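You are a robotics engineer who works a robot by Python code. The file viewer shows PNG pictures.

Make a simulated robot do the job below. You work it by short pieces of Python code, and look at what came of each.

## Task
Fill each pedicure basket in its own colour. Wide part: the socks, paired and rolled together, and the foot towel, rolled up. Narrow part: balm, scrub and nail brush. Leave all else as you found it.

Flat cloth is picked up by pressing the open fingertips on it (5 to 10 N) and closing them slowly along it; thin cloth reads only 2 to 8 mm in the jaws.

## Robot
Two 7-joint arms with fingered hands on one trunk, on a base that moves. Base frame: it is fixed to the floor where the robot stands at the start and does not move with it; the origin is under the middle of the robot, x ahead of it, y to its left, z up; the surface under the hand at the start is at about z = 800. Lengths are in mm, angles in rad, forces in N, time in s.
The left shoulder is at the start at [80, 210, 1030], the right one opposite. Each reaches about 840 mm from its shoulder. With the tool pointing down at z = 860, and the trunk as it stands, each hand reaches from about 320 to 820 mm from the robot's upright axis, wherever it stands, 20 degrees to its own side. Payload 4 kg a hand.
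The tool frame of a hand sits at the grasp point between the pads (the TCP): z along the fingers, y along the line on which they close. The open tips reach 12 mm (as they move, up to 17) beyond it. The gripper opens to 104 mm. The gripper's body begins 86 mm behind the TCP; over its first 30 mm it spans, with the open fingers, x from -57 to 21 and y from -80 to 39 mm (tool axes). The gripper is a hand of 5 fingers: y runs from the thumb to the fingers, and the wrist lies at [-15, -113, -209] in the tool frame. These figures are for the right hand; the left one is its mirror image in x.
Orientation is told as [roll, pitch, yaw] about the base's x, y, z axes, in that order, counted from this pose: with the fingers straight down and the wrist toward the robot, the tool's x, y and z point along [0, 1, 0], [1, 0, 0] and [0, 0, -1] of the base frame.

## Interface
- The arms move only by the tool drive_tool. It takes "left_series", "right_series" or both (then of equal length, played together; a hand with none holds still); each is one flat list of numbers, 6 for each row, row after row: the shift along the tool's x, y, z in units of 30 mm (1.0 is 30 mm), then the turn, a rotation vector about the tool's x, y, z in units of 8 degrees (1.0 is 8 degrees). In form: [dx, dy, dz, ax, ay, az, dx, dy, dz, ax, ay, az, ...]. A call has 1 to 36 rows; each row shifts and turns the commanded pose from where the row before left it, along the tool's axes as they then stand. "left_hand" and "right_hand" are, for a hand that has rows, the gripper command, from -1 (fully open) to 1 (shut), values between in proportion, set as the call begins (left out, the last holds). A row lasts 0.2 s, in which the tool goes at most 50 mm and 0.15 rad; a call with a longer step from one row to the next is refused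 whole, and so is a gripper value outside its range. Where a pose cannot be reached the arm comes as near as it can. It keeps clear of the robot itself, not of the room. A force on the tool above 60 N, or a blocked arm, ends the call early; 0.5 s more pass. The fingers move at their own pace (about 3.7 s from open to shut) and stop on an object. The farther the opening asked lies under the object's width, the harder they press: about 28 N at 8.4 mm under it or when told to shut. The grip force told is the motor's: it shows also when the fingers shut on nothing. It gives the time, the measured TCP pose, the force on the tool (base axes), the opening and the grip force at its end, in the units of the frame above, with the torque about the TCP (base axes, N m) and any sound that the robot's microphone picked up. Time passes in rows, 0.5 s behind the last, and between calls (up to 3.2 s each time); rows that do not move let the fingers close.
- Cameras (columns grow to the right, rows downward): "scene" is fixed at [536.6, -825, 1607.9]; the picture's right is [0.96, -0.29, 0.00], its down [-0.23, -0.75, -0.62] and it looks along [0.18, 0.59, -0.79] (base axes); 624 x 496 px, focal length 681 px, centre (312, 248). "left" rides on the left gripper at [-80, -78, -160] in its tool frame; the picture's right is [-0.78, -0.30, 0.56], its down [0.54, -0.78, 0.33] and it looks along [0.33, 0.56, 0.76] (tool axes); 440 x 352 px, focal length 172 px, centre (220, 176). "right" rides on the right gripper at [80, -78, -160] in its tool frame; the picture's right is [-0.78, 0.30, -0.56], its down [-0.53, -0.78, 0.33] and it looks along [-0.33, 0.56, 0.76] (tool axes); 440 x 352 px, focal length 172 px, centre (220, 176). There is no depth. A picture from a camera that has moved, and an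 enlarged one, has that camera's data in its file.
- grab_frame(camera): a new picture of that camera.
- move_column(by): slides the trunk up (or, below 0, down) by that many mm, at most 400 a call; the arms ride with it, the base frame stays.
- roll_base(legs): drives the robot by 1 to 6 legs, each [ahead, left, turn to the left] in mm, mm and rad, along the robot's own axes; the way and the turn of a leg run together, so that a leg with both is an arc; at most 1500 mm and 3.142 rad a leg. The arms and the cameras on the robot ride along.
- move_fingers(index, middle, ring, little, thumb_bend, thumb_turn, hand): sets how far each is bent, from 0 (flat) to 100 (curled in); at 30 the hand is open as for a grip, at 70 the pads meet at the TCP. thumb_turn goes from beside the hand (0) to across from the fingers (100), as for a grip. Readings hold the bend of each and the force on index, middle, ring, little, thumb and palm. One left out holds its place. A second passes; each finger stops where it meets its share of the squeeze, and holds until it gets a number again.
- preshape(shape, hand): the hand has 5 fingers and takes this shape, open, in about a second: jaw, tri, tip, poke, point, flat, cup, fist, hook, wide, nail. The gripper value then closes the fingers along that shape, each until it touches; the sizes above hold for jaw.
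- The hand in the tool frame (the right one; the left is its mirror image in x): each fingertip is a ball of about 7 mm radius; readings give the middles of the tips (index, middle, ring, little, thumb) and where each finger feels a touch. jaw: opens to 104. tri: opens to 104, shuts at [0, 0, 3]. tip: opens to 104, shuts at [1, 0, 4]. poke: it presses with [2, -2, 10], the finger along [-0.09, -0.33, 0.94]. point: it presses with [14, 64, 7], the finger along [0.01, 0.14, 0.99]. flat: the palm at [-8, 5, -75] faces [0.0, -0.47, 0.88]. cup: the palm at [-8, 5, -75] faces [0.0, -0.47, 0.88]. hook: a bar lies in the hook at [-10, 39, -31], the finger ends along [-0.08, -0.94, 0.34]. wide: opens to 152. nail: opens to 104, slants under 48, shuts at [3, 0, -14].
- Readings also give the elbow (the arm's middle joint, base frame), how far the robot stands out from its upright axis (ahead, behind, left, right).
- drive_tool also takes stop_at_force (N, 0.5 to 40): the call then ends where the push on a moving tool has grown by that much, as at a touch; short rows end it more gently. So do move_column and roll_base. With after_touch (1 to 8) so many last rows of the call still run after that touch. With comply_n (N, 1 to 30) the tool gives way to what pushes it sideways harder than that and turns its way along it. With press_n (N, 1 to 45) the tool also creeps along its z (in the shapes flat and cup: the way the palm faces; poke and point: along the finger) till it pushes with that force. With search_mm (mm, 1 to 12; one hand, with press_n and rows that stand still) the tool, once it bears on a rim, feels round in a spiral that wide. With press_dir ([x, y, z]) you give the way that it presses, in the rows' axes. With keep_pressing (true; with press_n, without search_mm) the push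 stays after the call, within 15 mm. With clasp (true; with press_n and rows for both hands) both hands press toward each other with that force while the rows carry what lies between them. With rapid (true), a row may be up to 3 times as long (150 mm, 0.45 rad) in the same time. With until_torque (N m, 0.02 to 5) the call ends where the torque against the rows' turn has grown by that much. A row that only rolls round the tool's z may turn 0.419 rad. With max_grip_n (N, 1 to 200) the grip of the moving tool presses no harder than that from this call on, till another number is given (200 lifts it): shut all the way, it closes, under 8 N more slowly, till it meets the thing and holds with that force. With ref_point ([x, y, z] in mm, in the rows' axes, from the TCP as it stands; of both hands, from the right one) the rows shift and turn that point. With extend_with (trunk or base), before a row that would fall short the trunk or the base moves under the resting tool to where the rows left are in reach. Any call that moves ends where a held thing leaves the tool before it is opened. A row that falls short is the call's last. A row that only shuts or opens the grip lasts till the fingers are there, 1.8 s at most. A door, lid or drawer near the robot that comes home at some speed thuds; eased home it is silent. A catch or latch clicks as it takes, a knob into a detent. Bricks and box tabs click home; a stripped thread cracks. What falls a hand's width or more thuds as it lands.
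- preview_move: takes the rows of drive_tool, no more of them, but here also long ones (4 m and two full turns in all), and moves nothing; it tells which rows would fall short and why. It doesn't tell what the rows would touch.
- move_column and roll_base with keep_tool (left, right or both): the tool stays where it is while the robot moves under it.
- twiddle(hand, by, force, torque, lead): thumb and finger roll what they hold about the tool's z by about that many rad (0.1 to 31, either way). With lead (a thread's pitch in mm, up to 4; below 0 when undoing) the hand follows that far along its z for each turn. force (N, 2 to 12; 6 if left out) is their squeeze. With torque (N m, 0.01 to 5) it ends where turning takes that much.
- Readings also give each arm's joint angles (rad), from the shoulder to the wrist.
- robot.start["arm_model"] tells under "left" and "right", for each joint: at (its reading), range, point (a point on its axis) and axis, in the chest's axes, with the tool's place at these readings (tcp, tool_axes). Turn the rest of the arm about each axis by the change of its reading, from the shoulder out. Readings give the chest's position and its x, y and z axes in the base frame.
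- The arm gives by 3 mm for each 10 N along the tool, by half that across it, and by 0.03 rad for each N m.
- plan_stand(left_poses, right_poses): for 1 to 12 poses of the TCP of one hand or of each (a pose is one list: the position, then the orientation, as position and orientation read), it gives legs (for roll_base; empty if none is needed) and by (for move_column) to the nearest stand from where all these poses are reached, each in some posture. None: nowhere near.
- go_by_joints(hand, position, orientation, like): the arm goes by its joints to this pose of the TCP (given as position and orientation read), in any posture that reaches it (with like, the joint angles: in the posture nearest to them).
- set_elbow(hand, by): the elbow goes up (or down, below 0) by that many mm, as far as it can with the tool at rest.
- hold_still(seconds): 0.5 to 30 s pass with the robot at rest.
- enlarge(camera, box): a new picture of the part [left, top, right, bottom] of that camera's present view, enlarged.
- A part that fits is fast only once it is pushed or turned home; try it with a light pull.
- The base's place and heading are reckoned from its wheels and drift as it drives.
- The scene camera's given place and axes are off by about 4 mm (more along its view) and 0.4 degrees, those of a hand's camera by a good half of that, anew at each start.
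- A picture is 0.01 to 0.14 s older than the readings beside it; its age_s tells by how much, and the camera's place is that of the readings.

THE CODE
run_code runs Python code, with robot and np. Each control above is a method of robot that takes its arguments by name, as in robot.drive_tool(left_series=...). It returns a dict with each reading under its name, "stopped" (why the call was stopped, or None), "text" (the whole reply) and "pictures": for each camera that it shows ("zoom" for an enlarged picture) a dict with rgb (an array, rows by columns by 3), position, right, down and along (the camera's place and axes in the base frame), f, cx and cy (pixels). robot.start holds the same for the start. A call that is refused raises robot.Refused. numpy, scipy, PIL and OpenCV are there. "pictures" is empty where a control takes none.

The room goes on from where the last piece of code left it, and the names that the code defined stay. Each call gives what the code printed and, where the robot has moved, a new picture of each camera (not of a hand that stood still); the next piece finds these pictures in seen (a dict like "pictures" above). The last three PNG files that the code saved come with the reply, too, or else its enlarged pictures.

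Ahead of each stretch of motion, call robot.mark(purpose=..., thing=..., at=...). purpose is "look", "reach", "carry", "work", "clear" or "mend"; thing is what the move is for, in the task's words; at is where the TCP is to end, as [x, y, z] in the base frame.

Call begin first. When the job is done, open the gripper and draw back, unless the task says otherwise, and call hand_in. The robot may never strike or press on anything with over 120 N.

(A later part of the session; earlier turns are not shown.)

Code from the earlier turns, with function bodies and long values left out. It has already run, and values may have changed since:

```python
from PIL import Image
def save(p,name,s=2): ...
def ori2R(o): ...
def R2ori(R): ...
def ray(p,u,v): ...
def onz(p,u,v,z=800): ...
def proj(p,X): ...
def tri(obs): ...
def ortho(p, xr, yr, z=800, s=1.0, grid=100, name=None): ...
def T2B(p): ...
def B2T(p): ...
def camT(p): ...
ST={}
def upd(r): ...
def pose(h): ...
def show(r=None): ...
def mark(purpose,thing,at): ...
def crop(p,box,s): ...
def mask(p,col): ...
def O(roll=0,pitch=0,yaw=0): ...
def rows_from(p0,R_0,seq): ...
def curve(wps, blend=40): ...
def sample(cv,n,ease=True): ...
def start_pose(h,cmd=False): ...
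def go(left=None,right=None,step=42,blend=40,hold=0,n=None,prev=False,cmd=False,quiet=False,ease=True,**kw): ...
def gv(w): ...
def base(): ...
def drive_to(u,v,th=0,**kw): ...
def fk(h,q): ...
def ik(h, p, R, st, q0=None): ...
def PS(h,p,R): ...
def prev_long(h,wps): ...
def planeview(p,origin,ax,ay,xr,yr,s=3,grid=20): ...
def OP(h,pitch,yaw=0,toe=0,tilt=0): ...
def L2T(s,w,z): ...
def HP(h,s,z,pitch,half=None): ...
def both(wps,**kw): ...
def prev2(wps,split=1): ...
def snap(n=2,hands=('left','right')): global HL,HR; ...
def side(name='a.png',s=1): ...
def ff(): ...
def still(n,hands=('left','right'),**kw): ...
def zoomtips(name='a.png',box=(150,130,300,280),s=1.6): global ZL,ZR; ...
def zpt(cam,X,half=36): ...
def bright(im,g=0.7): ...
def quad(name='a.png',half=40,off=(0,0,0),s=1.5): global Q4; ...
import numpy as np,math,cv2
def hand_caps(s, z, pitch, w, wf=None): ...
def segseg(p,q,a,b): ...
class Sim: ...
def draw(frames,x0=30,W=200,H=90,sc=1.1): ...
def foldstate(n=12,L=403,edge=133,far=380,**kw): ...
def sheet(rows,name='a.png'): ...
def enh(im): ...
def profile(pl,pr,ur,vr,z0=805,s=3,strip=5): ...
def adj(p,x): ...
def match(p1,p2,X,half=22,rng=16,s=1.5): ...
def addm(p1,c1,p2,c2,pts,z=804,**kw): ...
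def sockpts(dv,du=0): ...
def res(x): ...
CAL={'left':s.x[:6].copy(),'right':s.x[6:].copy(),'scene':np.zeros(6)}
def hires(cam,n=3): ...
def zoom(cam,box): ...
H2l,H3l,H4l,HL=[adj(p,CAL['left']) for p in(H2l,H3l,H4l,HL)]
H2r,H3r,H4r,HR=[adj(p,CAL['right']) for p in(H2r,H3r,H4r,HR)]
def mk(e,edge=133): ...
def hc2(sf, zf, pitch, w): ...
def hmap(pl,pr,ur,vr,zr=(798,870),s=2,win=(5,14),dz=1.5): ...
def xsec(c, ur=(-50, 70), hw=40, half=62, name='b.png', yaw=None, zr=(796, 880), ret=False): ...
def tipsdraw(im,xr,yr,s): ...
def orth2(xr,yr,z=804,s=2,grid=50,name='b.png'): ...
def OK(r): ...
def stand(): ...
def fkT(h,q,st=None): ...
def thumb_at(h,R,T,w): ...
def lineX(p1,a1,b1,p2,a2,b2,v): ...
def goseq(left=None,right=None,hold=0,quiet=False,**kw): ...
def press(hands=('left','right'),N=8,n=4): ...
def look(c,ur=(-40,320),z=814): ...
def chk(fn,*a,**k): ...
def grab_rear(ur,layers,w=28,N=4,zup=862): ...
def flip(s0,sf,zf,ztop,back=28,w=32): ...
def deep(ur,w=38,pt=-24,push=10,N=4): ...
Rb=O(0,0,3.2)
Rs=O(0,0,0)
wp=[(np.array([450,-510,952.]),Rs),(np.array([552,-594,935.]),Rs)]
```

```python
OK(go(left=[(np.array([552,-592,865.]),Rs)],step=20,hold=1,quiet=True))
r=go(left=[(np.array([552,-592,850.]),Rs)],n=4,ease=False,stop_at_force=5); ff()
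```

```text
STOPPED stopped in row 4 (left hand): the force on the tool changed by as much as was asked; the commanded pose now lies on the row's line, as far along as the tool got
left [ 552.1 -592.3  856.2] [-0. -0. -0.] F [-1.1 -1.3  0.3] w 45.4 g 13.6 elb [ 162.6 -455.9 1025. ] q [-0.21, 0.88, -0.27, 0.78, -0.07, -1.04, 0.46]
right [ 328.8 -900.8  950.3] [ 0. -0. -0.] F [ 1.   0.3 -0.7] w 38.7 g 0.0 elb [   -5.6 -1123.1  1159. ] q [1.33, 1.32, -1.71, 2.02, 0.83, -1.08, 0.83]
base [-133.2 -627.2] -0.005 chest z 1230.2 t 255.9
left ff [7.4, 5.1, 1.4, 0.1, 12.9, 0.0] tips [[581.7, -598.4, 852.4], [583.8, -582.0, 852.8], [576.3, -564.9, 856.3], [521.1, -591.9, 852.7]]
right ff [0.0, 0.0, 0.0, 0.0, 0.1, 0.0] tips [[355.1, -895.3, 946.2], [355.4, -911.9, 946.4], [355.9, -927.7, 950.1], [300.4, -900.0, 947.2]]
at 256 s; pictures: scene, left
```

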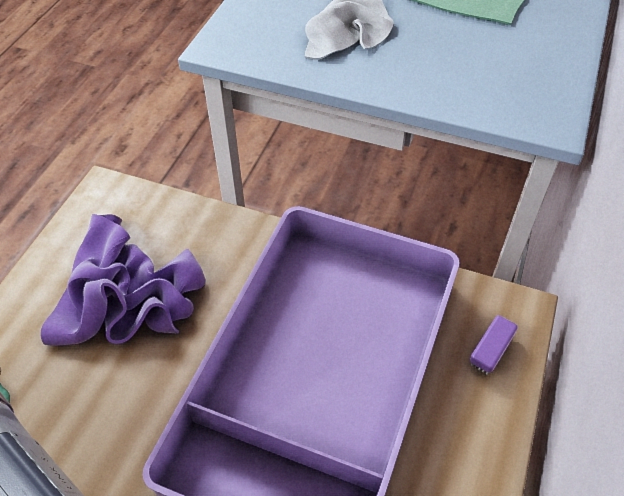

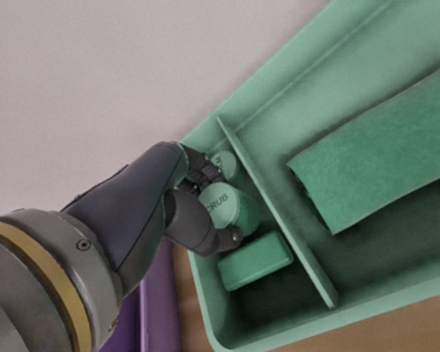

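```python
print(CAL.keys())
Z=zoom('scene',[455,300,535,385]) if 'scene' in CAL else camT(robot.enlarge(camera='scene',box=[455,300,535,385])['pictures']['zoom'])
ortho(Z,(620,760),(-190,-30),z=830,s=5,grid=20,name='a.png')
```

```text
dict_keys(['left', 'right', 'scene'])
at 256 s; pictures: a.png
```

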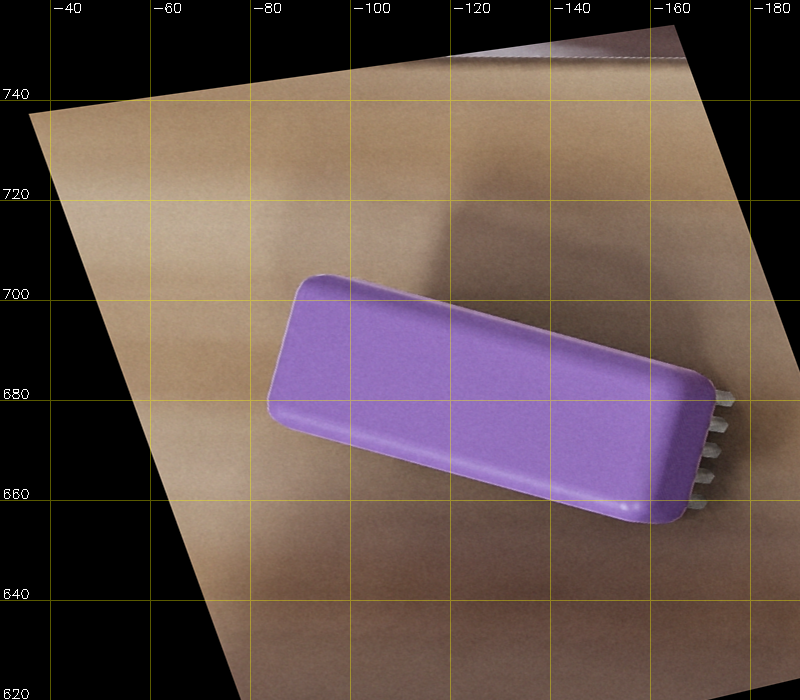

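```python
for st in [(-134,-360,0,1230),(-134,-400,0,1230),(-134,-360,0,1170),(-134,-360,0,1120)]:
  for pt in (0,-8,-15):
    R=OP('left',pt,-14.3)
    out=[]
    for p in [(677.5,-135.6,823.7),(670,-135.6,900)]:
        q,e,el=ik('left',p,R,st); out.append((round(e,1),q.round(2).tolist()))
    print(st,pt,out)
print(robot.start.get('chest position'))
```

```text
(-134, -360, 0, 1230) 0 [(np.float64(52.2), [0.08, 1.2, 0.02, 0.08, 0.29, -0.61, -0.51]), (np.float64(28.6), [0.09, 1.32, 0.01, 0.08, 0.27, -0.76, -0.47])]
(-134, -360, 0, 1230) -8 [(np.float64(36.5), [0.09, 1.17, 0.09, 0.08, 0.39, -0.5, -0.67]), (np.float64(10.3), [0.1, 1.29, 0.07, 0.08, 0.34, -0.65, -0.58])]
(-134, -360, 0, 1230) -15 [(np.float64(25.5), [0.1, 1.14, 0.19, 0.08, 0.54, -0.42, -0.9]), (np.float64(0.0), [0.11, 1.21, 0.07, 0.18, 0.47, -0.59, -0.7])]
(-134, -400, 0, 1230) 0 [(np.float64(55.9), [0.14, 1.2, 0.04, 0.08, 0.32, -0.63, -0.6]), (np.float64(32.5), [0.15, 1.32, 0.03, 0.08, 0.29, -0.77, -0.55])]
(-134, -400, 0, 1230) -8 [(np.float64(40.8), [0.16, 1.17, 0.12, 0.08, 0.43, -0.53, -0.78]), (np.float64(14.9), [0.16, 1.29, 0.1, 0.08, 0.37, -0.67, -0.68])]
(-134, -400, 0, 1230) -15 [(np.float64(30.4), [0.17, 1.14, 0.23, 0.08, 0.57, -0.45, -1.01]), (np.float64(1.8), [0.18, 1.26, 0.18, 0.08, 0.48, -0.59, -0.85])]
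(-134, -360, 0, 1170) 0 [(np.float64(37.9), [0.08, 1.3, 0.01, 0.08, 0.27, -0.72, -0.47]), (np.float64(20.9), [0.09, 1.42, 0.0, 0.08, 0.25, -0.87, -0.43])]
(-134, -360, 0, 1170) -8 [(np.float64(20.1), [0.1, 1.27, 0.07, 0.08, 0.35, -0.61, -0.6]), (np.float64(0.9), [0.1, 1.4, 0.05, 0.08, 0.31, -0.76, -0.53])]
(-134, -360, 0, 1170) -15 [(np.float64(7.1), [0.11, 1.23, 0.15, 0.08, 0.46, -0.52, -0.77]), (np.float64(0.0), [0.12, 1.21, -0.03, 0.39, 0.44, -0.77, -0.54])]
(-134, -360, 0, 1120) 0 [(np.float64(29.9), [0.08, 1.38, 0.0, 0.08, 0.26, -0.81, -0.44]), (np.float64(18.2), [0.09, 1.5, -0.0, 0.08, 0.24, -0.95, -0.41])]
(-134, -360, 0, 1120) -8 [(np.float64(10.7), [0.1, 1.35, 0.06, 0.08, 0.32, -0.7, -0.55]), (np.float64(0.0), [0.1, 1.43, 0.01, 0.17, 0.31, -0.88, -0.47])]
(-134, -360, 0, 1120) -15 [(np.float64(0.0), [0.11, 1.26, 0.06, 0.2, 0.44, -0.65, -0.64]), (np.float64(0.0), [0.13, 1.26, -0.05, 0.46, 0.41, -0.88, -0.47])]
[1.8, -2.1, 1029.5]
at 256 s; pictures: none, as the robot has not moved
```

```python
print({k:v for k,v in ST.items() if 'left' not in k and 'right_' not in k})
print([k for k in ST])
for pt in (0,-8,-15):
    R=OP('left',pt,-14.3)
    r=robot.plan_stand(left_poses=[PS('left',(677.5,-135.6,823.7),R),PS('left',(670,-135.6,900),R),PS('left',(405,-415,828),OP('left',pt,-1.5))]); print(pt,r['text'])
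for st in [(-100,-360,0,1230),(-80,-360,0,1230),(-120,-380,-0.25,1230),(-134,-380,-0.35,1230)]:
  for pt in (-8,-15):
    R=OP('left',pt,-14.3)
    out=[]
    for p in [(677.5,-135.6,823.7),(670,-135.6,900)]:
        q,e,el=ik('left',p,R,st); out.append((round(e,1),q.round(2).tolist()))
    print(st,pt,out)
```

```text
{'stopped': "stopped in row 4 (left hand): the force on the tool changed by as much as was asked; the commanded pose now lies on the row's line, as far along as the tool got", 'clock': 255.9, 'robot x, y, heading': [-55.5, -376.3, -0.646], 'stands out': [750.0, 270.0, 280.0, 570.0], 'chest position': [-52.6, -376.8, 1230.2], 'chest axes': [[0.7999, -0.6002, -0.0027], [0.6002, 0.7999, 0.0013], [0.0014, -0.0026, 1.0]], 'arm_model': {'left': {'at': [-1.41075, 1.27793, 0.85818, 1.86366, -1.26327, -1.69471, -0.21293], 'range': [[-1.8675, 1.8675], [-1.15192, 2.16421], [-2.56563, 2.56563], [0.03491, 2.56563], [-2.86234, 2.86234], [-2.00713, 2.00713], [-3.00197, 3.00197]], 'point': [[78.1, 212.3, 69.8], [78.2, 212.1, -0.2], [92.0, 127.0, -26.0], [108.6, -70.3, -98.7], [168.3, -31.6, -31.2], [310.9, 11.5, 108.2], [353.1, 11.3, 52.4]], 'axis': [[-0.0017, 0.002, 1.0], [-0.9872, -0.1593, -0.0014], [-0.153, 0.9458, 0.2866], [-0.6119, -0.3184, 0.724], [-0.6988, -0.2111, -0.6834], [0.1678, -0.9772, 0.1303], [-0.6037, 0.0026, 0.7972]], 'slides': [False, False, False, False, False, False, False], 'tcp': [424.8, -4.2, -100.7], 'tool_axes': [[0.0006, 1.0, -0.0028], [1.0, -0.0006, 0.0024], [0.0024, -0.0028, -1.0]]}, 'right': {'at': [1.45246, 1.49487, -0.80966, 1.73486, 1.45735, -1.70466, 0.19251], 'range': [[-1.8675, 1.8675], [-1.15192, 2.16421], [-2.56563, 2.56563], [0.03491, 2.56563], [-2.86234, 2.86234], [-2.00713, 2.00713], [-3.00197, 3.00197]], 'point': [[78.1, -207.7,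 70.7], [78.2, -207.9, 0.7], [88.8, -297.0, -6.0], [99.1, -505.7, -35.2], [161.1, -467.4, 30.4], [302.9, -427.4, 171.5], [345.1, -427.6, 115.6]], 'axis': [[0.0017, -0.002, -1.0], [-0.993, -0.118, -0.0015], [0.1178, -0.9903, -0.0737], [-0.6796, -0.1345, 0.7211], [0.6951, 0.1962, 0.6916], [0.1561, -0.9803, 0.1212], [0.6028, -0.0027, -0.7979]], 'slides': [False, False, False, False, False, False, False], 'tcp': [416.6, -413.3, -37.7], 'tool_axes': [[-0.0034, 1.0, -0.006], [1.0, 0.0034, 0.0012], [0.0012, -0.006, -1.0]]}}, "right joints allow a turn about the tool's z of": [2.269, -3.491], 'stopped in row 6 (right hand)': 'the held thing left the tool; the commanded pose is now the measured one', 'stopped in row 4 (right hand)': "the force on the tool changed by as much as was asked; the commanded pose now lies on the row's line, as far along as the tool got"}
['stopped', 'clock', 'left_position', 'left_orientation', 'left_wrist_force', 'left_moment', 'left_gripper_width', 'left_gripper_force', 'left_shape', 'left_bend', 'left_finger forces', 'left_fingertips', 'left_joint angles', 'left_elbow', 'right_position', 'right_orientation', 'right_wrist_force', 'right_moment', 'right_gripper_width', 'right_gripper_force', 'right_shape', 'right_bend', 'right_finger forces', 'right_fingertips', 'right_joint angles', 'right_elbow', 'trunk travel left (down, up)', 'robot x, y, heading', 'stands out', 'chest position', 'chest axes', 'arm_model', "left joints allow a turn about the tool's z of", "right joints allow a turn about the tool's z of", 'left_mean force', 'right_mean force', 'stopped in row 6 (right hand)', 'left hand out of reach, approached as far as the arm can', 'left_touch', 'right_touch', 'stopped in row 4 (left hand)', 'stopped in row 4 (right hand)']
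0 legs: [[150.0, 225.0, 0.0]]
by: -100.0
-8 legs: [[150.0, 225.0, 0.0]]
by: -100.0
-15 legs: [[150.0, 150.0, 0.0]]
by: -100.0
(-100, -360, 0, 1230) -8 [(np.float64(7.9), [0.1, 1.16, 0.1, 0.08, 0.4, -0.54, -0.7]), (np.float64(0.0), [0.13, 1.11, -0.07, 0.44, 0.4, -0.82, -0.48])]
(-100, -360, 0, 1230) -15 [(np.float64(0.1), [0.11, 1.08, 0.12, 0.18, 0.58, -0.48, -0.87]), (np.float64(0.0), [0.16, 0.99, -0.11, 0.6, 0.49, -0.75, -0.52])]
(-80, -360, 0, 1230) -8 [(np.float64(0.0), [0.12, 1.05, -0.02, 0.29, 0.45, -0.64, -0.62]), (np.float64(0.0), [0.15, 1.0, -0.12, 0.64, 0.4, -0.9, -0.43])]
(-80, -360, 0, 1230) -15 [(np.float64(0.0), [0.15, 0.93, -0.07, 0.45, 0.6, -0.57, -0.7]), (np.float64(0.0), [0.19, 0.9, -0.15, 0.76, 0.48, -0.81, -0.47])]
(-120, -380, -0.25, 1230) -8 [(np.float64(0.0), [0.44, 1.03, 0.03, 0.33, 0.48, -0.69, -0.74]), (np.float64(0.0), [0.47, 0.99, -0.04, 0.66, 0.41, -0.95, -0.55])]
(-120, -380, -0.25, 1230) -15 [(np.float64(0.0), [0.46, 0.92, 0.02, 0.47, 0.62, -0.64, -0.85]), (np.float64(0.0), [0.49, 0.89, -0.04, 0.77, 0.51, -0.87, -0.62])]
(-134, -380, -0.35, 1230) -8 [(np.float64(0.0), [0.57, 1.02, 0.05, 0.34, 0.48, -0.71, -0.77]), (np.float64(0.0), [0.58, 0.98, -0.01, 0.67, 0.41, -0.97, -0.59])]
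(-134, -380, -0.35, 1230) -15 [(np.float64(0.0), [0.58, 0.91, 0.05, 0.48, 0.62, -0.66, -0.89]), (np.float64(0.0), [0.6, 0.89, -0.0, 0.78, 0.51, -0.89, -0.66])]
at 256 s; pictures: scene
```

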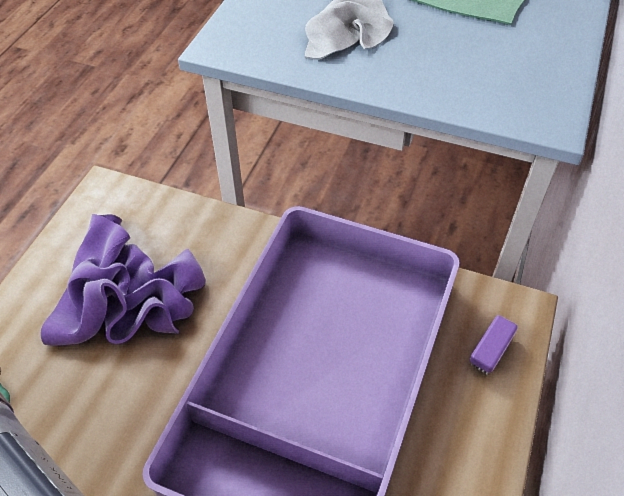

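```python
mark('clear','green scrub',(545,-560,940))
OK(go(left=[(np.array([552,-592,857.]),Rs)],n=1,hold=2,left_hand=gv(58),quiet=True))
OK(go(left=[(np.array([552,-592,905.]),Rs),(np.array([545,-540,940.]),OP('left',-2,0))],step=30,blend=25,quiet=True))
snap(2,('left',)); HG=HL
mark('reach','purple nail brush',(677,-136,824))
OK(drive_to(-130,-385,-0.35))
Rk=OP('left',-8,-14.3)
wp=[(np.array([600,-300,935.]),OP('left',-6,-16)),(np.array([668,-136,892.]),Rk)]
chk(go,left=wp)
OK(go(left=wp,step=45,blend=60,hold=1,left_hand=gv(50)))
snap(3,('left',)); Image.fromarray(np.hstack([HG['rgb'],HL['rgb']])).save('a.png')
Image.fromarray(tipsdraw(bright(ortho(HL,(600,790),(-220,-40),z=830,s=4,grid=20),.85),(600,790),(-220,-40),4)).save('b.png')
```

```text
left [ 536.8 -532.3  939.3] [ -0.  -2. -20.] F [-0.2 -0.  -0.7] w 58.1 g 0.1 elb [ 214.2 -302.6 1023. ] q [-0.1, 0.87, -0.23, 1.07, -0.02, -1.28, 0.32]
right [ 210.5 -798.1  950.4] [  0.  -0. -20.] F [-0.  -0.1 -0.4] w 38.7 g 0.1 elb [-179.5 -893.5 1160. ] q [1.33, 1.32, -1.71, 2.01, 0.83, -1.07, 0.82]
base [-134.3 -378.6] -0.35 chest z 1230.3 t 261.0
left [ 669.1 -136.2  891.5] [ -0.  -8. -14.] F [-1.4 -0.2 -0.4] w 49.8 g 0.0 elb [ 244.5 -157.7 1042. ] q [0.58, 0.96, 0.02, 0.69, 0.41, -0.96, -0.61]
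right [ 210.7 -797.4  950.7] [  0.  -0. -20.] F [ 0.2 -0.4 -0.2] w 38.7 g 0.0 elb [-179.5 -893.5 1160. ] q [1.33, 1.32, -1.71, 2.01, 0.83, -1.07, 0.82]
base [-134.3 -378.6] -0.35 chest z 1230.2 t 264.2
Traceback (most recent call last):
  File "code102", line 11, in <module>
    snap(3,('left',)); Image.fromarray(np.hstack([HG['rgb'],HL['rgb']])).save('a.png')
                                       ~~~~~~~~~^^^^^^^^^^^^^^^^^^^^^^^
ValueError: all the input array dimensions except for the concatenation axis must match exactly, but along dimension 0, the array at index 0 has size 704 and the array at index 1 has size 1056
at 264 s; pictures: scene, right, left, 1113_zoom.png, 1114_zoom.png, 1115_zoom.png
```

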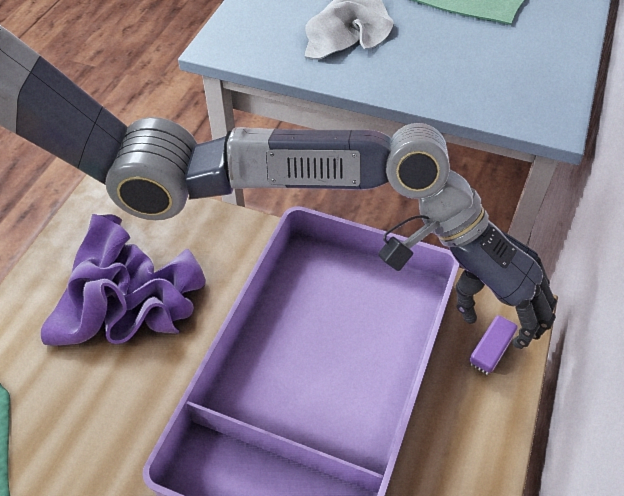

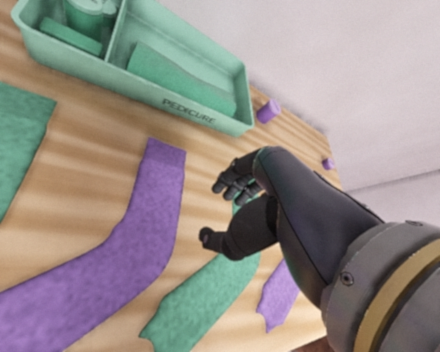

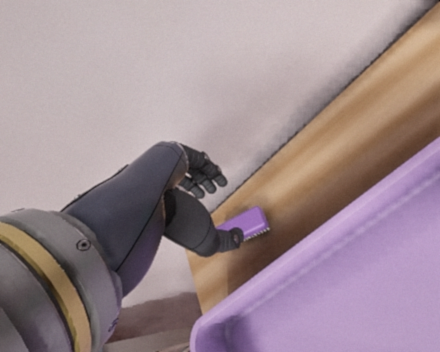

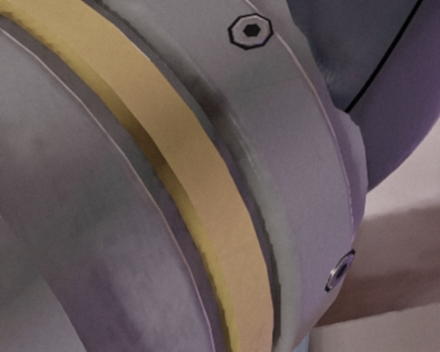

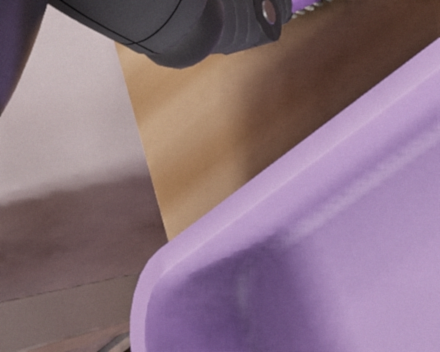

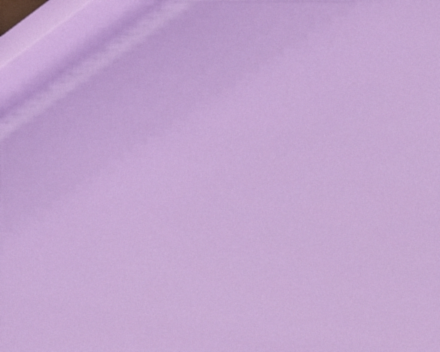

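```python
Image.fromarray(HG['rgb']).save('a.png')
Z=zpt('left',(680,-124,825),half=32)
Image.fromarray(np.hstack([tipsdraw(bright(ortho(Z,(620,780),(-200,-50),z=830,s=4,grid=20),.85),(620,780),(-200,-50),4),tipsdraw(bright(ortho(HL,(620,780),(-200,-50),z=800,s=4,grid=20),.85),(620,780),(-200,-50),4)])).save('b.png')
```

```text
at 264 s; pictures: a.png, b.png
```

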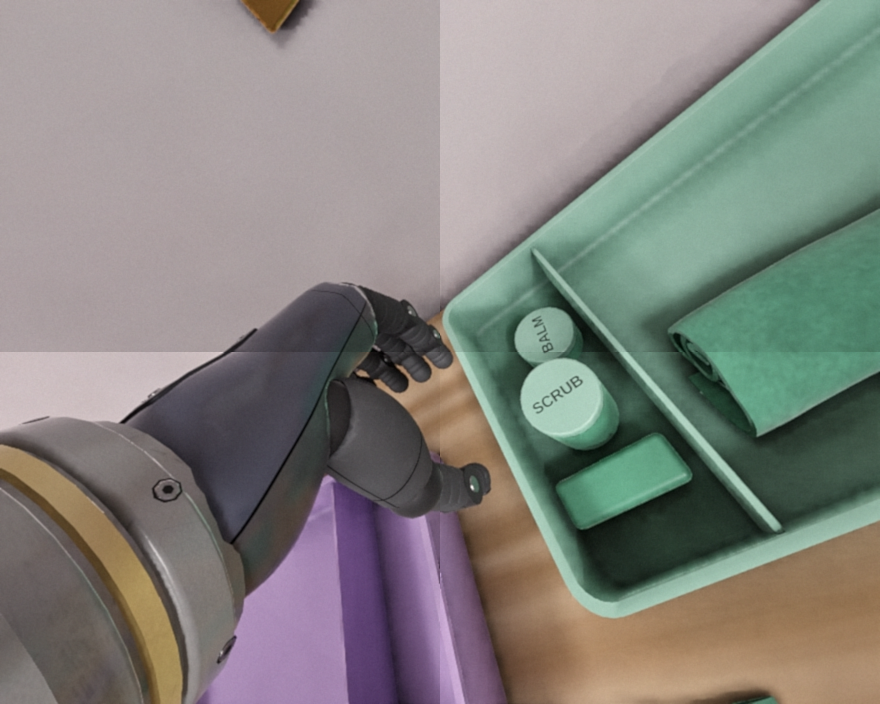

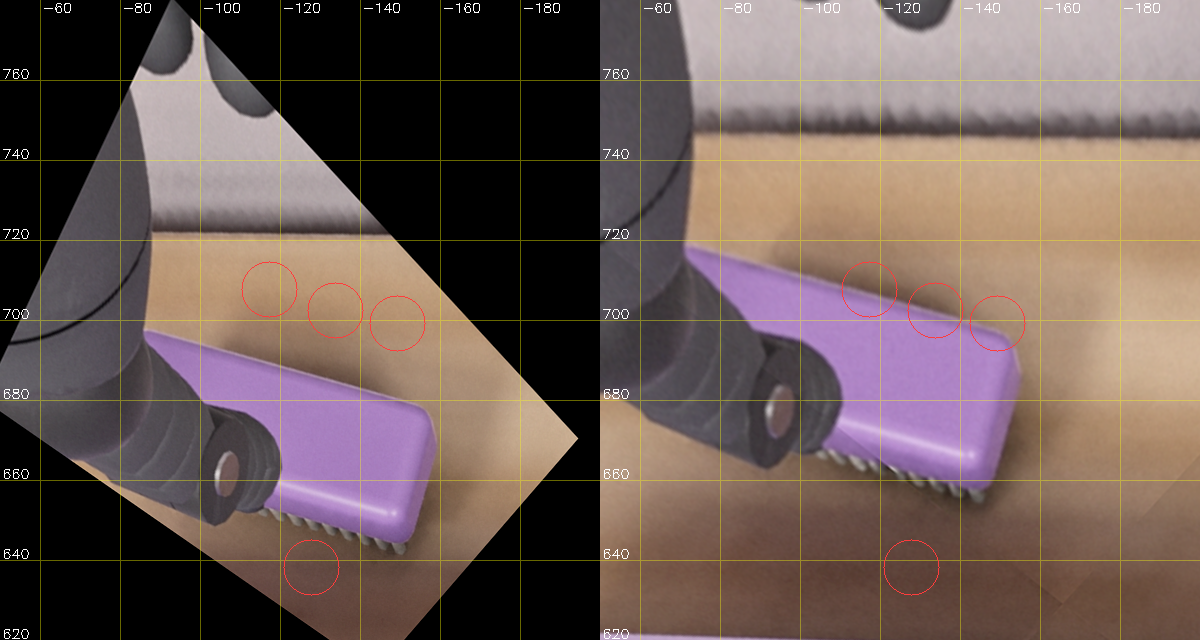

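```python
Rk=OP('left',-8,-15.4)
wp=[(np.array([671,-127.5,860.]),Rk),(np.array([671.2,-127,823.7]),Rk)]
chk(go,left=wp,step=22,blend=15)
mark('reach','purple nail brush',wp[-1][0])
OK(go(left=wp,step=22,blend=15,hold=1))
r=still(6,hands=('left',),left_hand=gv(18),max_grip_n=14); ff()
Z=zpt('left',pose('left')[0],half=45); save(Z,'a.png',2)
```

```text
left [ 671.1 -126.7  823.8] [  0.  -8. -15.] F [-1.7 -0.   0.6] w 49.8 g 0.0 elb [ 247.9 -153.9 1047. ] q [0.59, 0.98, 0.05, 0.42, 0.5, -0.77, -0.8]
right [ 210.7 -797.4  950.7] [  0.  -0. -20.] F [ 0.2 -0.4 -0.2] w 38.7 g 0.1 elb [-179.5 -893.5 1160. ] q [1.33, 1.32, -1.71, 2.01, 0.83, -1.07, 0.82]
base [-134.2 -378.7] -0.35 chest z 1230.2 t 265.5
left [ 670.9 -126.9  824. ] [  0.  -8. -15.] F [-1.1  0.1  0.5] w 26.2 g 14.0 elb [ 247.9 -153.9 1047. ] q [0.59, 0.98, 0.05, 0.43, 0.49, -0.77, -0.8]
right [ 210.7 -797.4  950.7] [  0.  -0. -20.] F [ 0.1 -0.4 -0.2] w 38.7 g 0.0 elb [-179.5 -893.5 1160. ] q [1.33, 1.32, -1.71, 2.01, 0.83, -1.07, 0.82]
base [-134.2 -378.7] -0.35 chest z 1230.2 t 267.5
left ff [7.3, 3.7, 1.7, 0.1, 12.7, 0.1] tips [[689.3, -137.6, 823.2], [693.8, -121.3, 822.6], [697.8, -105.5, 827.3], [649.7, -121.1, 818.8]]
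right ff [0.0, 0.1, 0.1, 0.0, 0.1, 0.0] tips [[237.3, -801.2, 946.6], [231.9, -816.9, 946.8], [227.0, -832.0, 950.6], [184.3, -787.0, 947.6]]
at 268 s; pictures: scene, left, a.png
```

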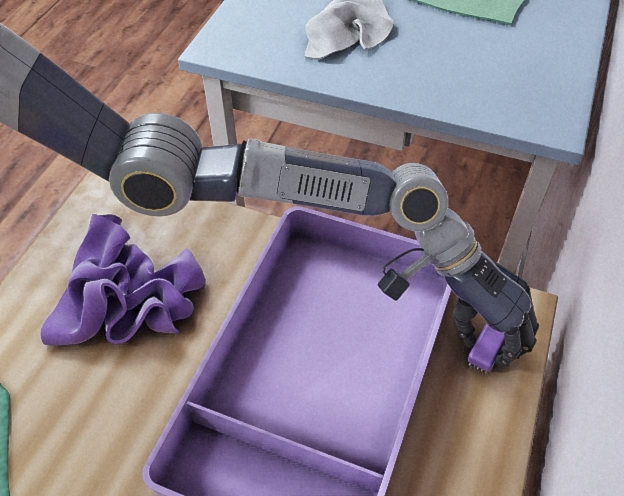

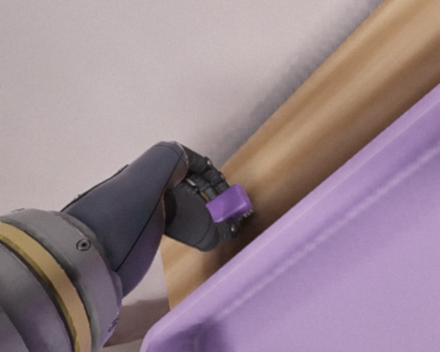

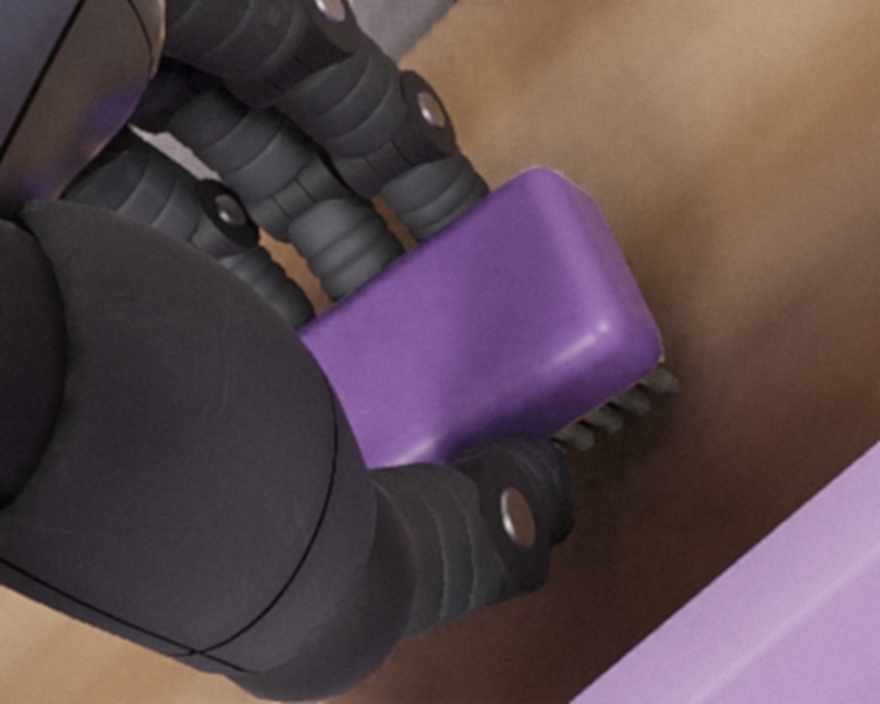

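```python
Rn=OP('left',-6,-1.5)
wp=[(np.array([668,-130,905.]),Rk),(np.array([560,-250,925.]),OP('left',-7,-10)),(np.array([410,-400,920.]),Rn),(np.array([400,-409,895.]),Rn)]
chk(go,left=wp)
mark('carry','purple nail brush',(400,-409,828))
OK(go(left=wp,step=42,blend=40,hold=1))
snap(3); orth2((320,600),(-490,-320),z=864,s=3,grid=20); side(s=0.6)
```

```text
left [ 398.2 -406.5  894.2] [ 0. -6. -2.] F [-1.8  1.7 -0.4] w 26.2 g 13.7 elb [  63.3 -224.3  934. ] q [-0.04, 0.23, -0.26, 1.84, -0.36, -1.43, 0.56]
right [ 210.4 -798.3  950.4] [  0.  -0. -20.] F [ 0.2 -0.4 -0.1] w 38.7 g 0.1 elb [-178.7 -892.9 1159. ] q [1.33, 1.32, -1.71, 2.01, 0.83, -1.07, 0.82]
base [-134.3 -378.6] -0.35 chest z 1230.3 t 271.1
at 271 s; pictures: scene, left, b.png, a.png
```

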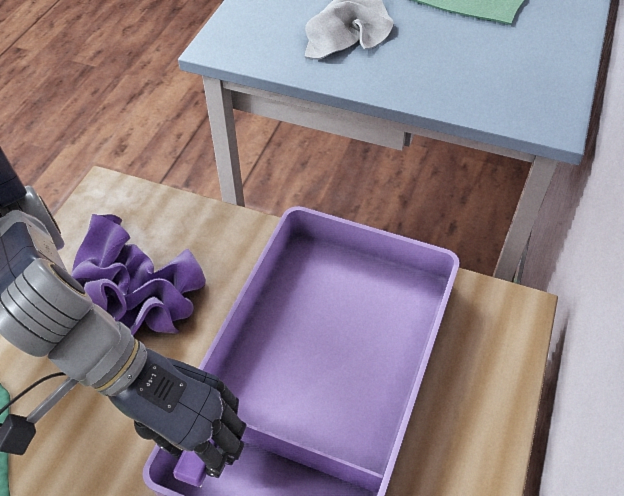

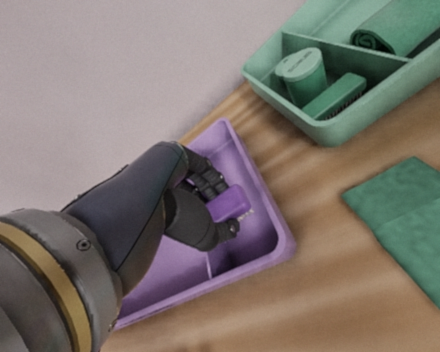

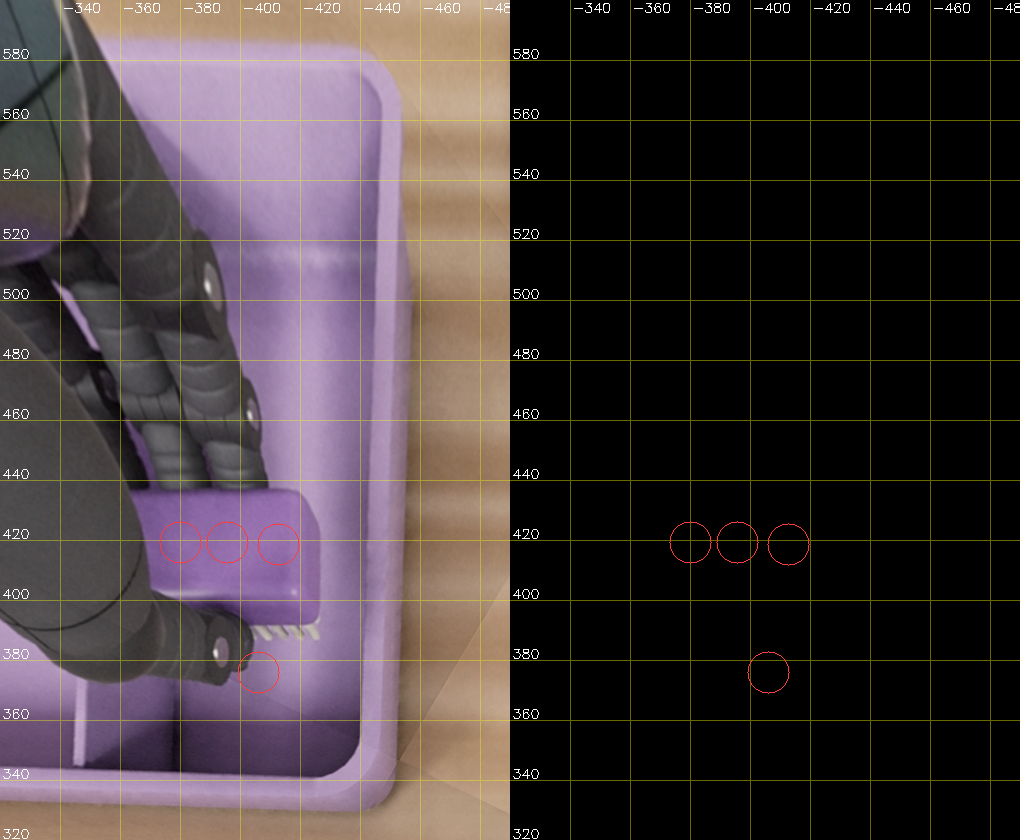

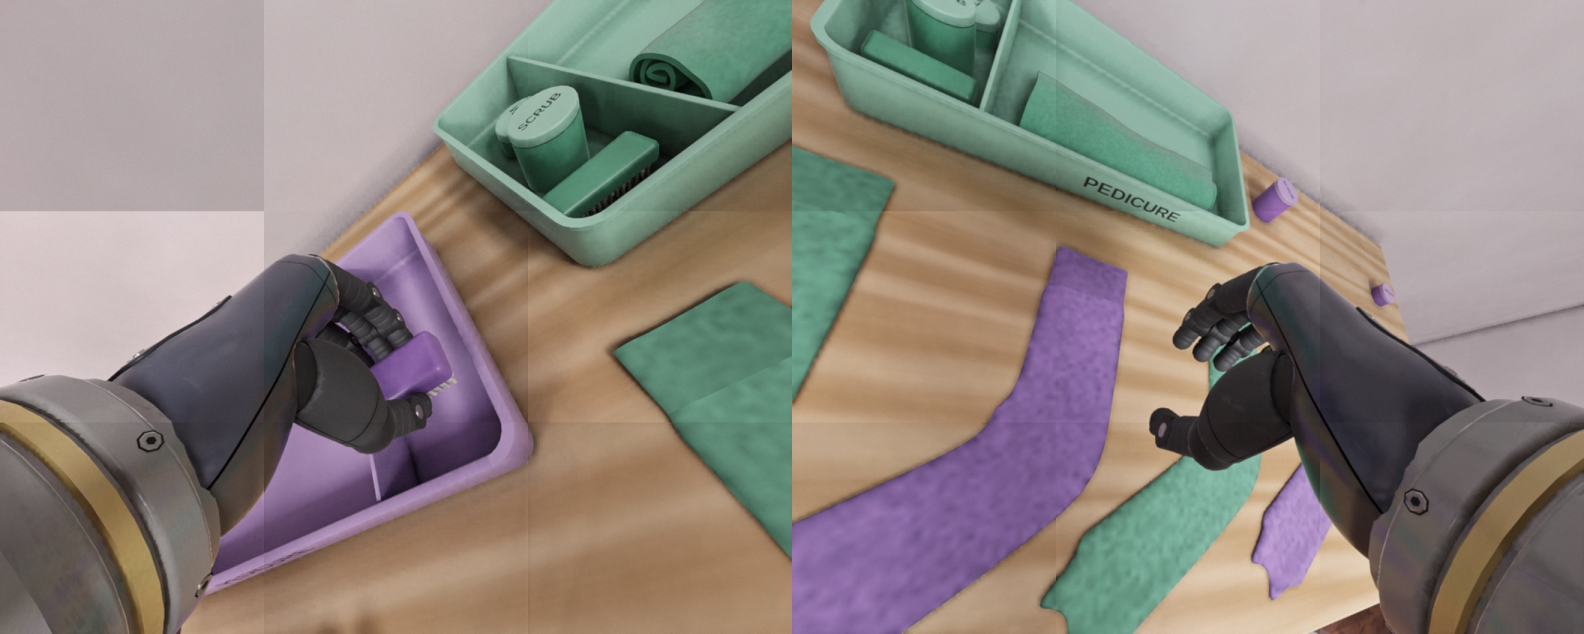

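```python
Rn=OP('left',-5,-2)
OK(go(left=[(np.array([400,-407.5,872.]),Rn),(np.array([400,-407.5,838.]),Rn)],step=16,blend=8,hold=1))
r=go(left=[(np.array([400,-407.5,822.]),Rn)],n=4,ease=False,stop_at_force=5); ff()
```

```text
left [ 400.6 -408.2  838. ] [ 0. -5. -2.] F [-2.1  1.6  0.9] w 27.4 g 13.8 elb [  42.4 -216.2  931. ] q [-0.03, 0.15, -0.26, 1.72, -0.38, -1.25, 0.62]
right [ 210.4 -798.3  950.4] [  0.  -0. -20.] F [ 0.2 -0.4 -0.2] w 38.7 g 0.0 elb [-178.7 -892.9 1159. ] q [1.33, 1.32, -1.71, 2.01, 0.83, -1.07, 0.82]
base [-134.2 -378.7] -0.35 chest z 1230.3 t 272.4
STOPPED stopped in row 4 (left hand): the force on the tool changed by as much as was asked; the commanded pose now lies on the row's line, as far along as the tool got
left [ 400.  -407.7  827.3] [-0. -5. -2.] F [-0.6  1.1  1.2] w 27.0 g 14.3 elb [  39. -215.  931.] q [-0.03, 0.14, -0.26, 1.69, -0.38, -1.22, 0.63]
right [ 210.4 -798.2  950.4] [  0.  -0. -20.] F [ 0.7  0.5 -0.6] w 38.7 g 0.0 elb [-178.7 -892.9 1159. ] q [1.33, 1.32, -1.71, 2.01, 0.83, -1.07, 0.82]
base [-134.2 -378.7] -0.35 chest z 1230.2 t 274.0
left ff [6.7, 3.6, 2.4, 0.0, 12.4, 0.0] tips [[418.0, -414.0, 825.7], [419.4, -397.0, 824.7], [420.0, -381.0, 828.4], [377.8, -407.5, 822.2]]
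right ff [0.0, 0.1, 0.1, 0.0, 0.0, 0.1] tips [[237.0, -802.0, 946.3], [231.6, -817.7, 946.5], [226.8, -832.8, 950.2], [184.0, -787.8, 947.3]]
at 274 s; pictures: scene, left
```

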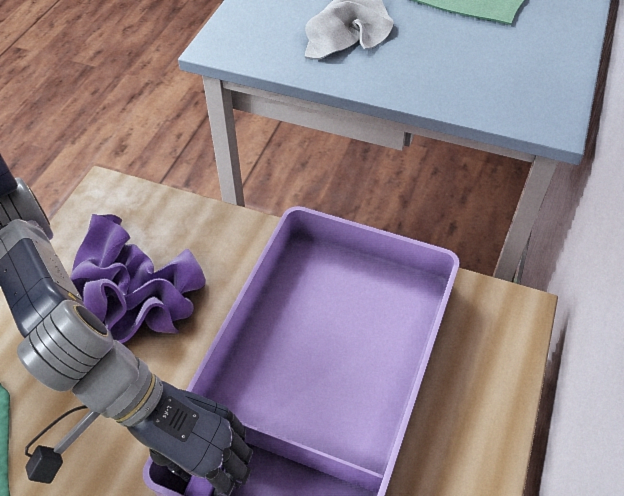

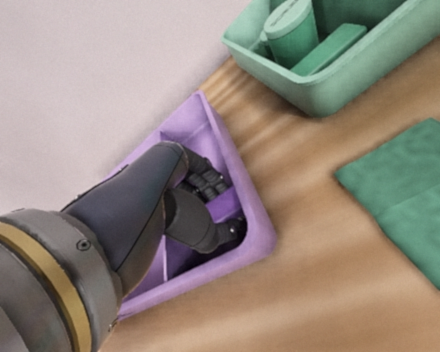

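```python
mark('clear','purple nail brush',(405,-408,945))
OK(go(left=[(np.array([400.5,-407.5,828.5]),Rn)],n=1,hold=2,left_hand=gv(39),quiet=True))
OK(go(left=[(np.array([401,-407.5,895.]),Rn),(np.array([410,-408,945.]),OP('left',-3,-14))],step=36,blend=20,quiet=True))
snap(2,('left',)); HG=HL; Image.fromarray(HG['rgb']).save('c.png')
mark('reach','purple scrub and purple balm',(586,-1075,852))
OK(drive_to(-134,-1215,0))
snap(2); side()
```

```text
left [  388.8 -1034.2   944.9] [-0. -3.  6.] F [-0.2 -0.3  0.1] w 39.4 g 0.2 elb [  45.3 -979.   945. ] q [0.02, 0.38, -0.21, 1.88, -0.11, -1.57, 0.26]
right [  334.6 -1469.2   951.2] [ 0. -0. -0.] F [-1.2  1.4  0.4] w 38.7 g 0.0 elb [    1.7 -1692.9  1160. ] q [1.33, 1.32, -1.71, 2.01, 0.83, -1.08, 0.83]
base [ -130.2 -1194.3] -0.006 chest z 1230.3 t 281.5
at 282 s; pictures: scene, right, left, c.png, a.png
```

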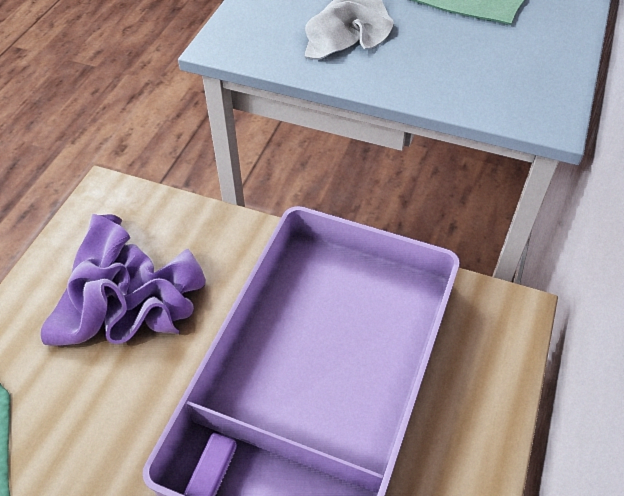

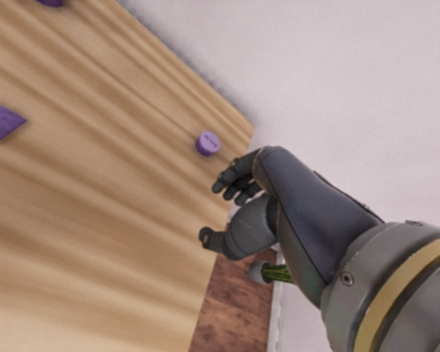

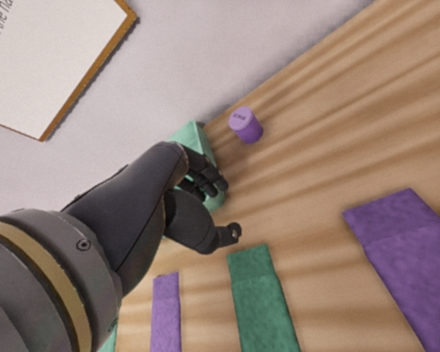

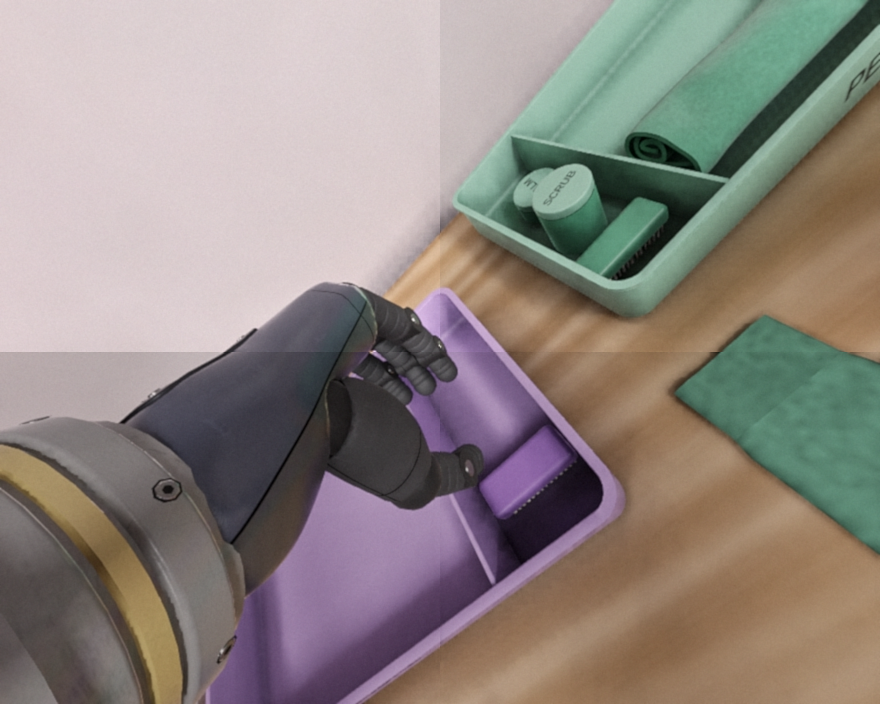

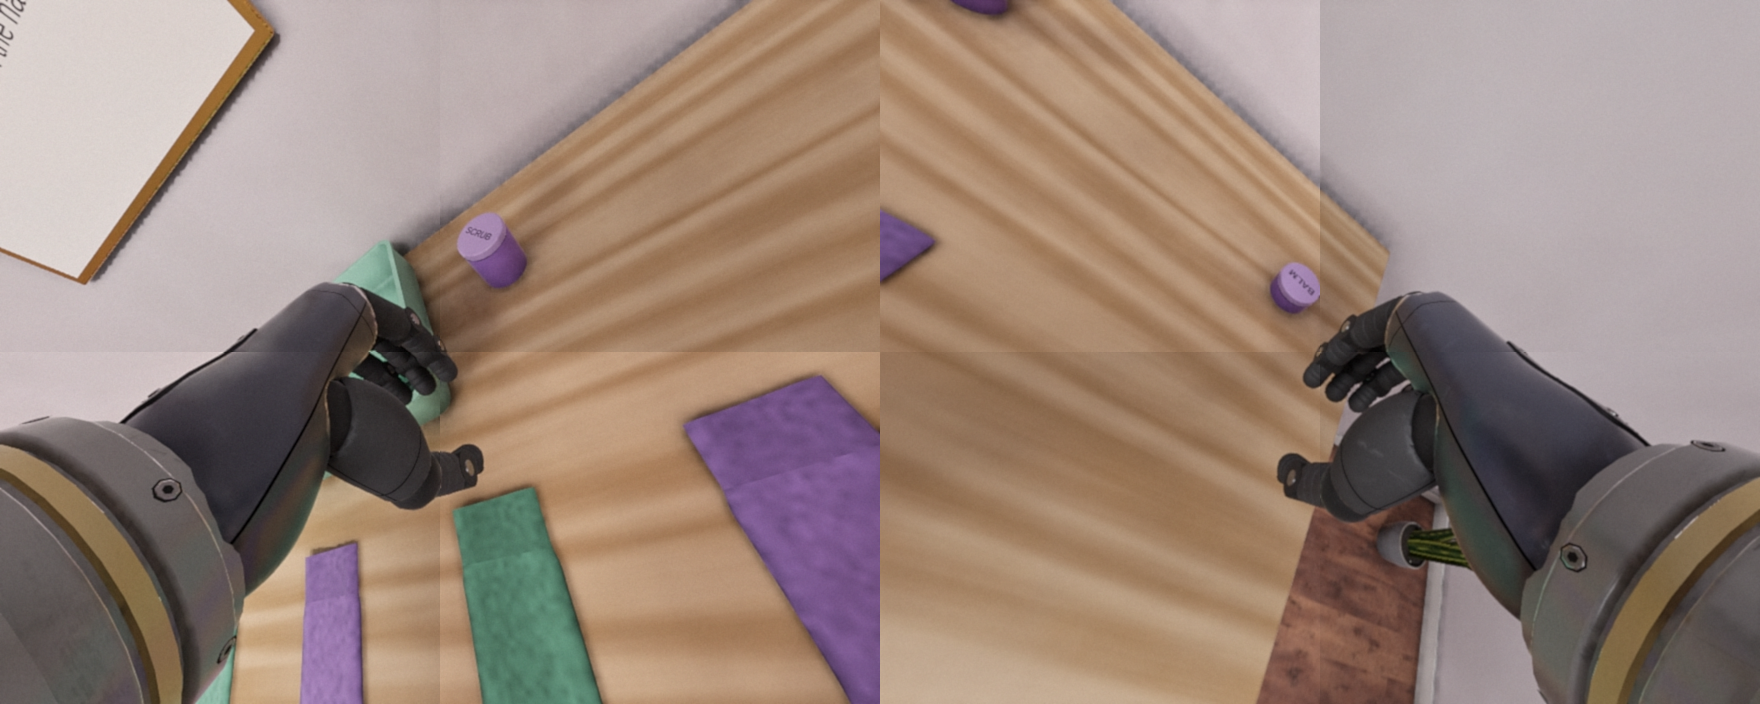

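```python
Js=onz(HL,481,235,867); Jb=onz(HR,418,284,829); print(Js,Jb)
Rs=O(0,-4,0); Rb=O(0,0,0)
wl=[(Js+[-60,10,60],Rs),(Js+[-2,-3,28],Rs)]; wr=[(Jb+[-50,0,75],Rb),(Jb+[0,3,30],Rb)]
chk(go,left=wl+[(Js+[0,-3,-15],Rs)],right=wr+[(Jb+[0,3,-10],Rb)])
mark('reach','purple scrub and purple balm',Js+[0,-3,-15])
OK(go(left=wl,right=wr,step=36,blend=40,hold=1,left_hand=gv(73),right_hand=gv(73)))
Zl=zpt('left',Js,30);Zr=zpt('right',Jb,30)
def jarview(Z,J,s=5,hw=50):
    xr=(round(J[0])-hw,round(J[0])+hw);yr=(round(J[1])-hw,round(J[1])+hw)
    return tipsdraw(bright(ortho(Z,xr,yr,z=J[2],s=s,grid=10),.85),xr,yr,s)
Image.fromarray(np.hstack([jarview(Zl,Js),jarview(Zr,Jb)])).save('b.png')
```

```text
[  591.4 -1071.7   867. ] [  522.7 -1460.6   829. ]
left [  589.7 -1076.2   895. ] [ 0. -4.  0.] F [-1.2 -0.5  0.9] w 71.5 g 0.0 elb [ 172.8 -996.1 1027. ] q [-0.07, 0.89, -0.19, 0.86, -0.01, -1.04, 0.24]
right [  523.4 -1457.2   858.4] [ 0. -0. -0.] F [-0.1 -0.1 -0.3] w 73.4 g 0.0 elb [  145.1 -1610.8  1126.9] q [0.74, 1.21, -1.64, 1.12, 0.91, -0.78, 0.61]
base [ -130.2 -1194.3] -0.006 chest z 1230.8 t 284.3
at 284 s; pictures: scene, right, left, b.png
```

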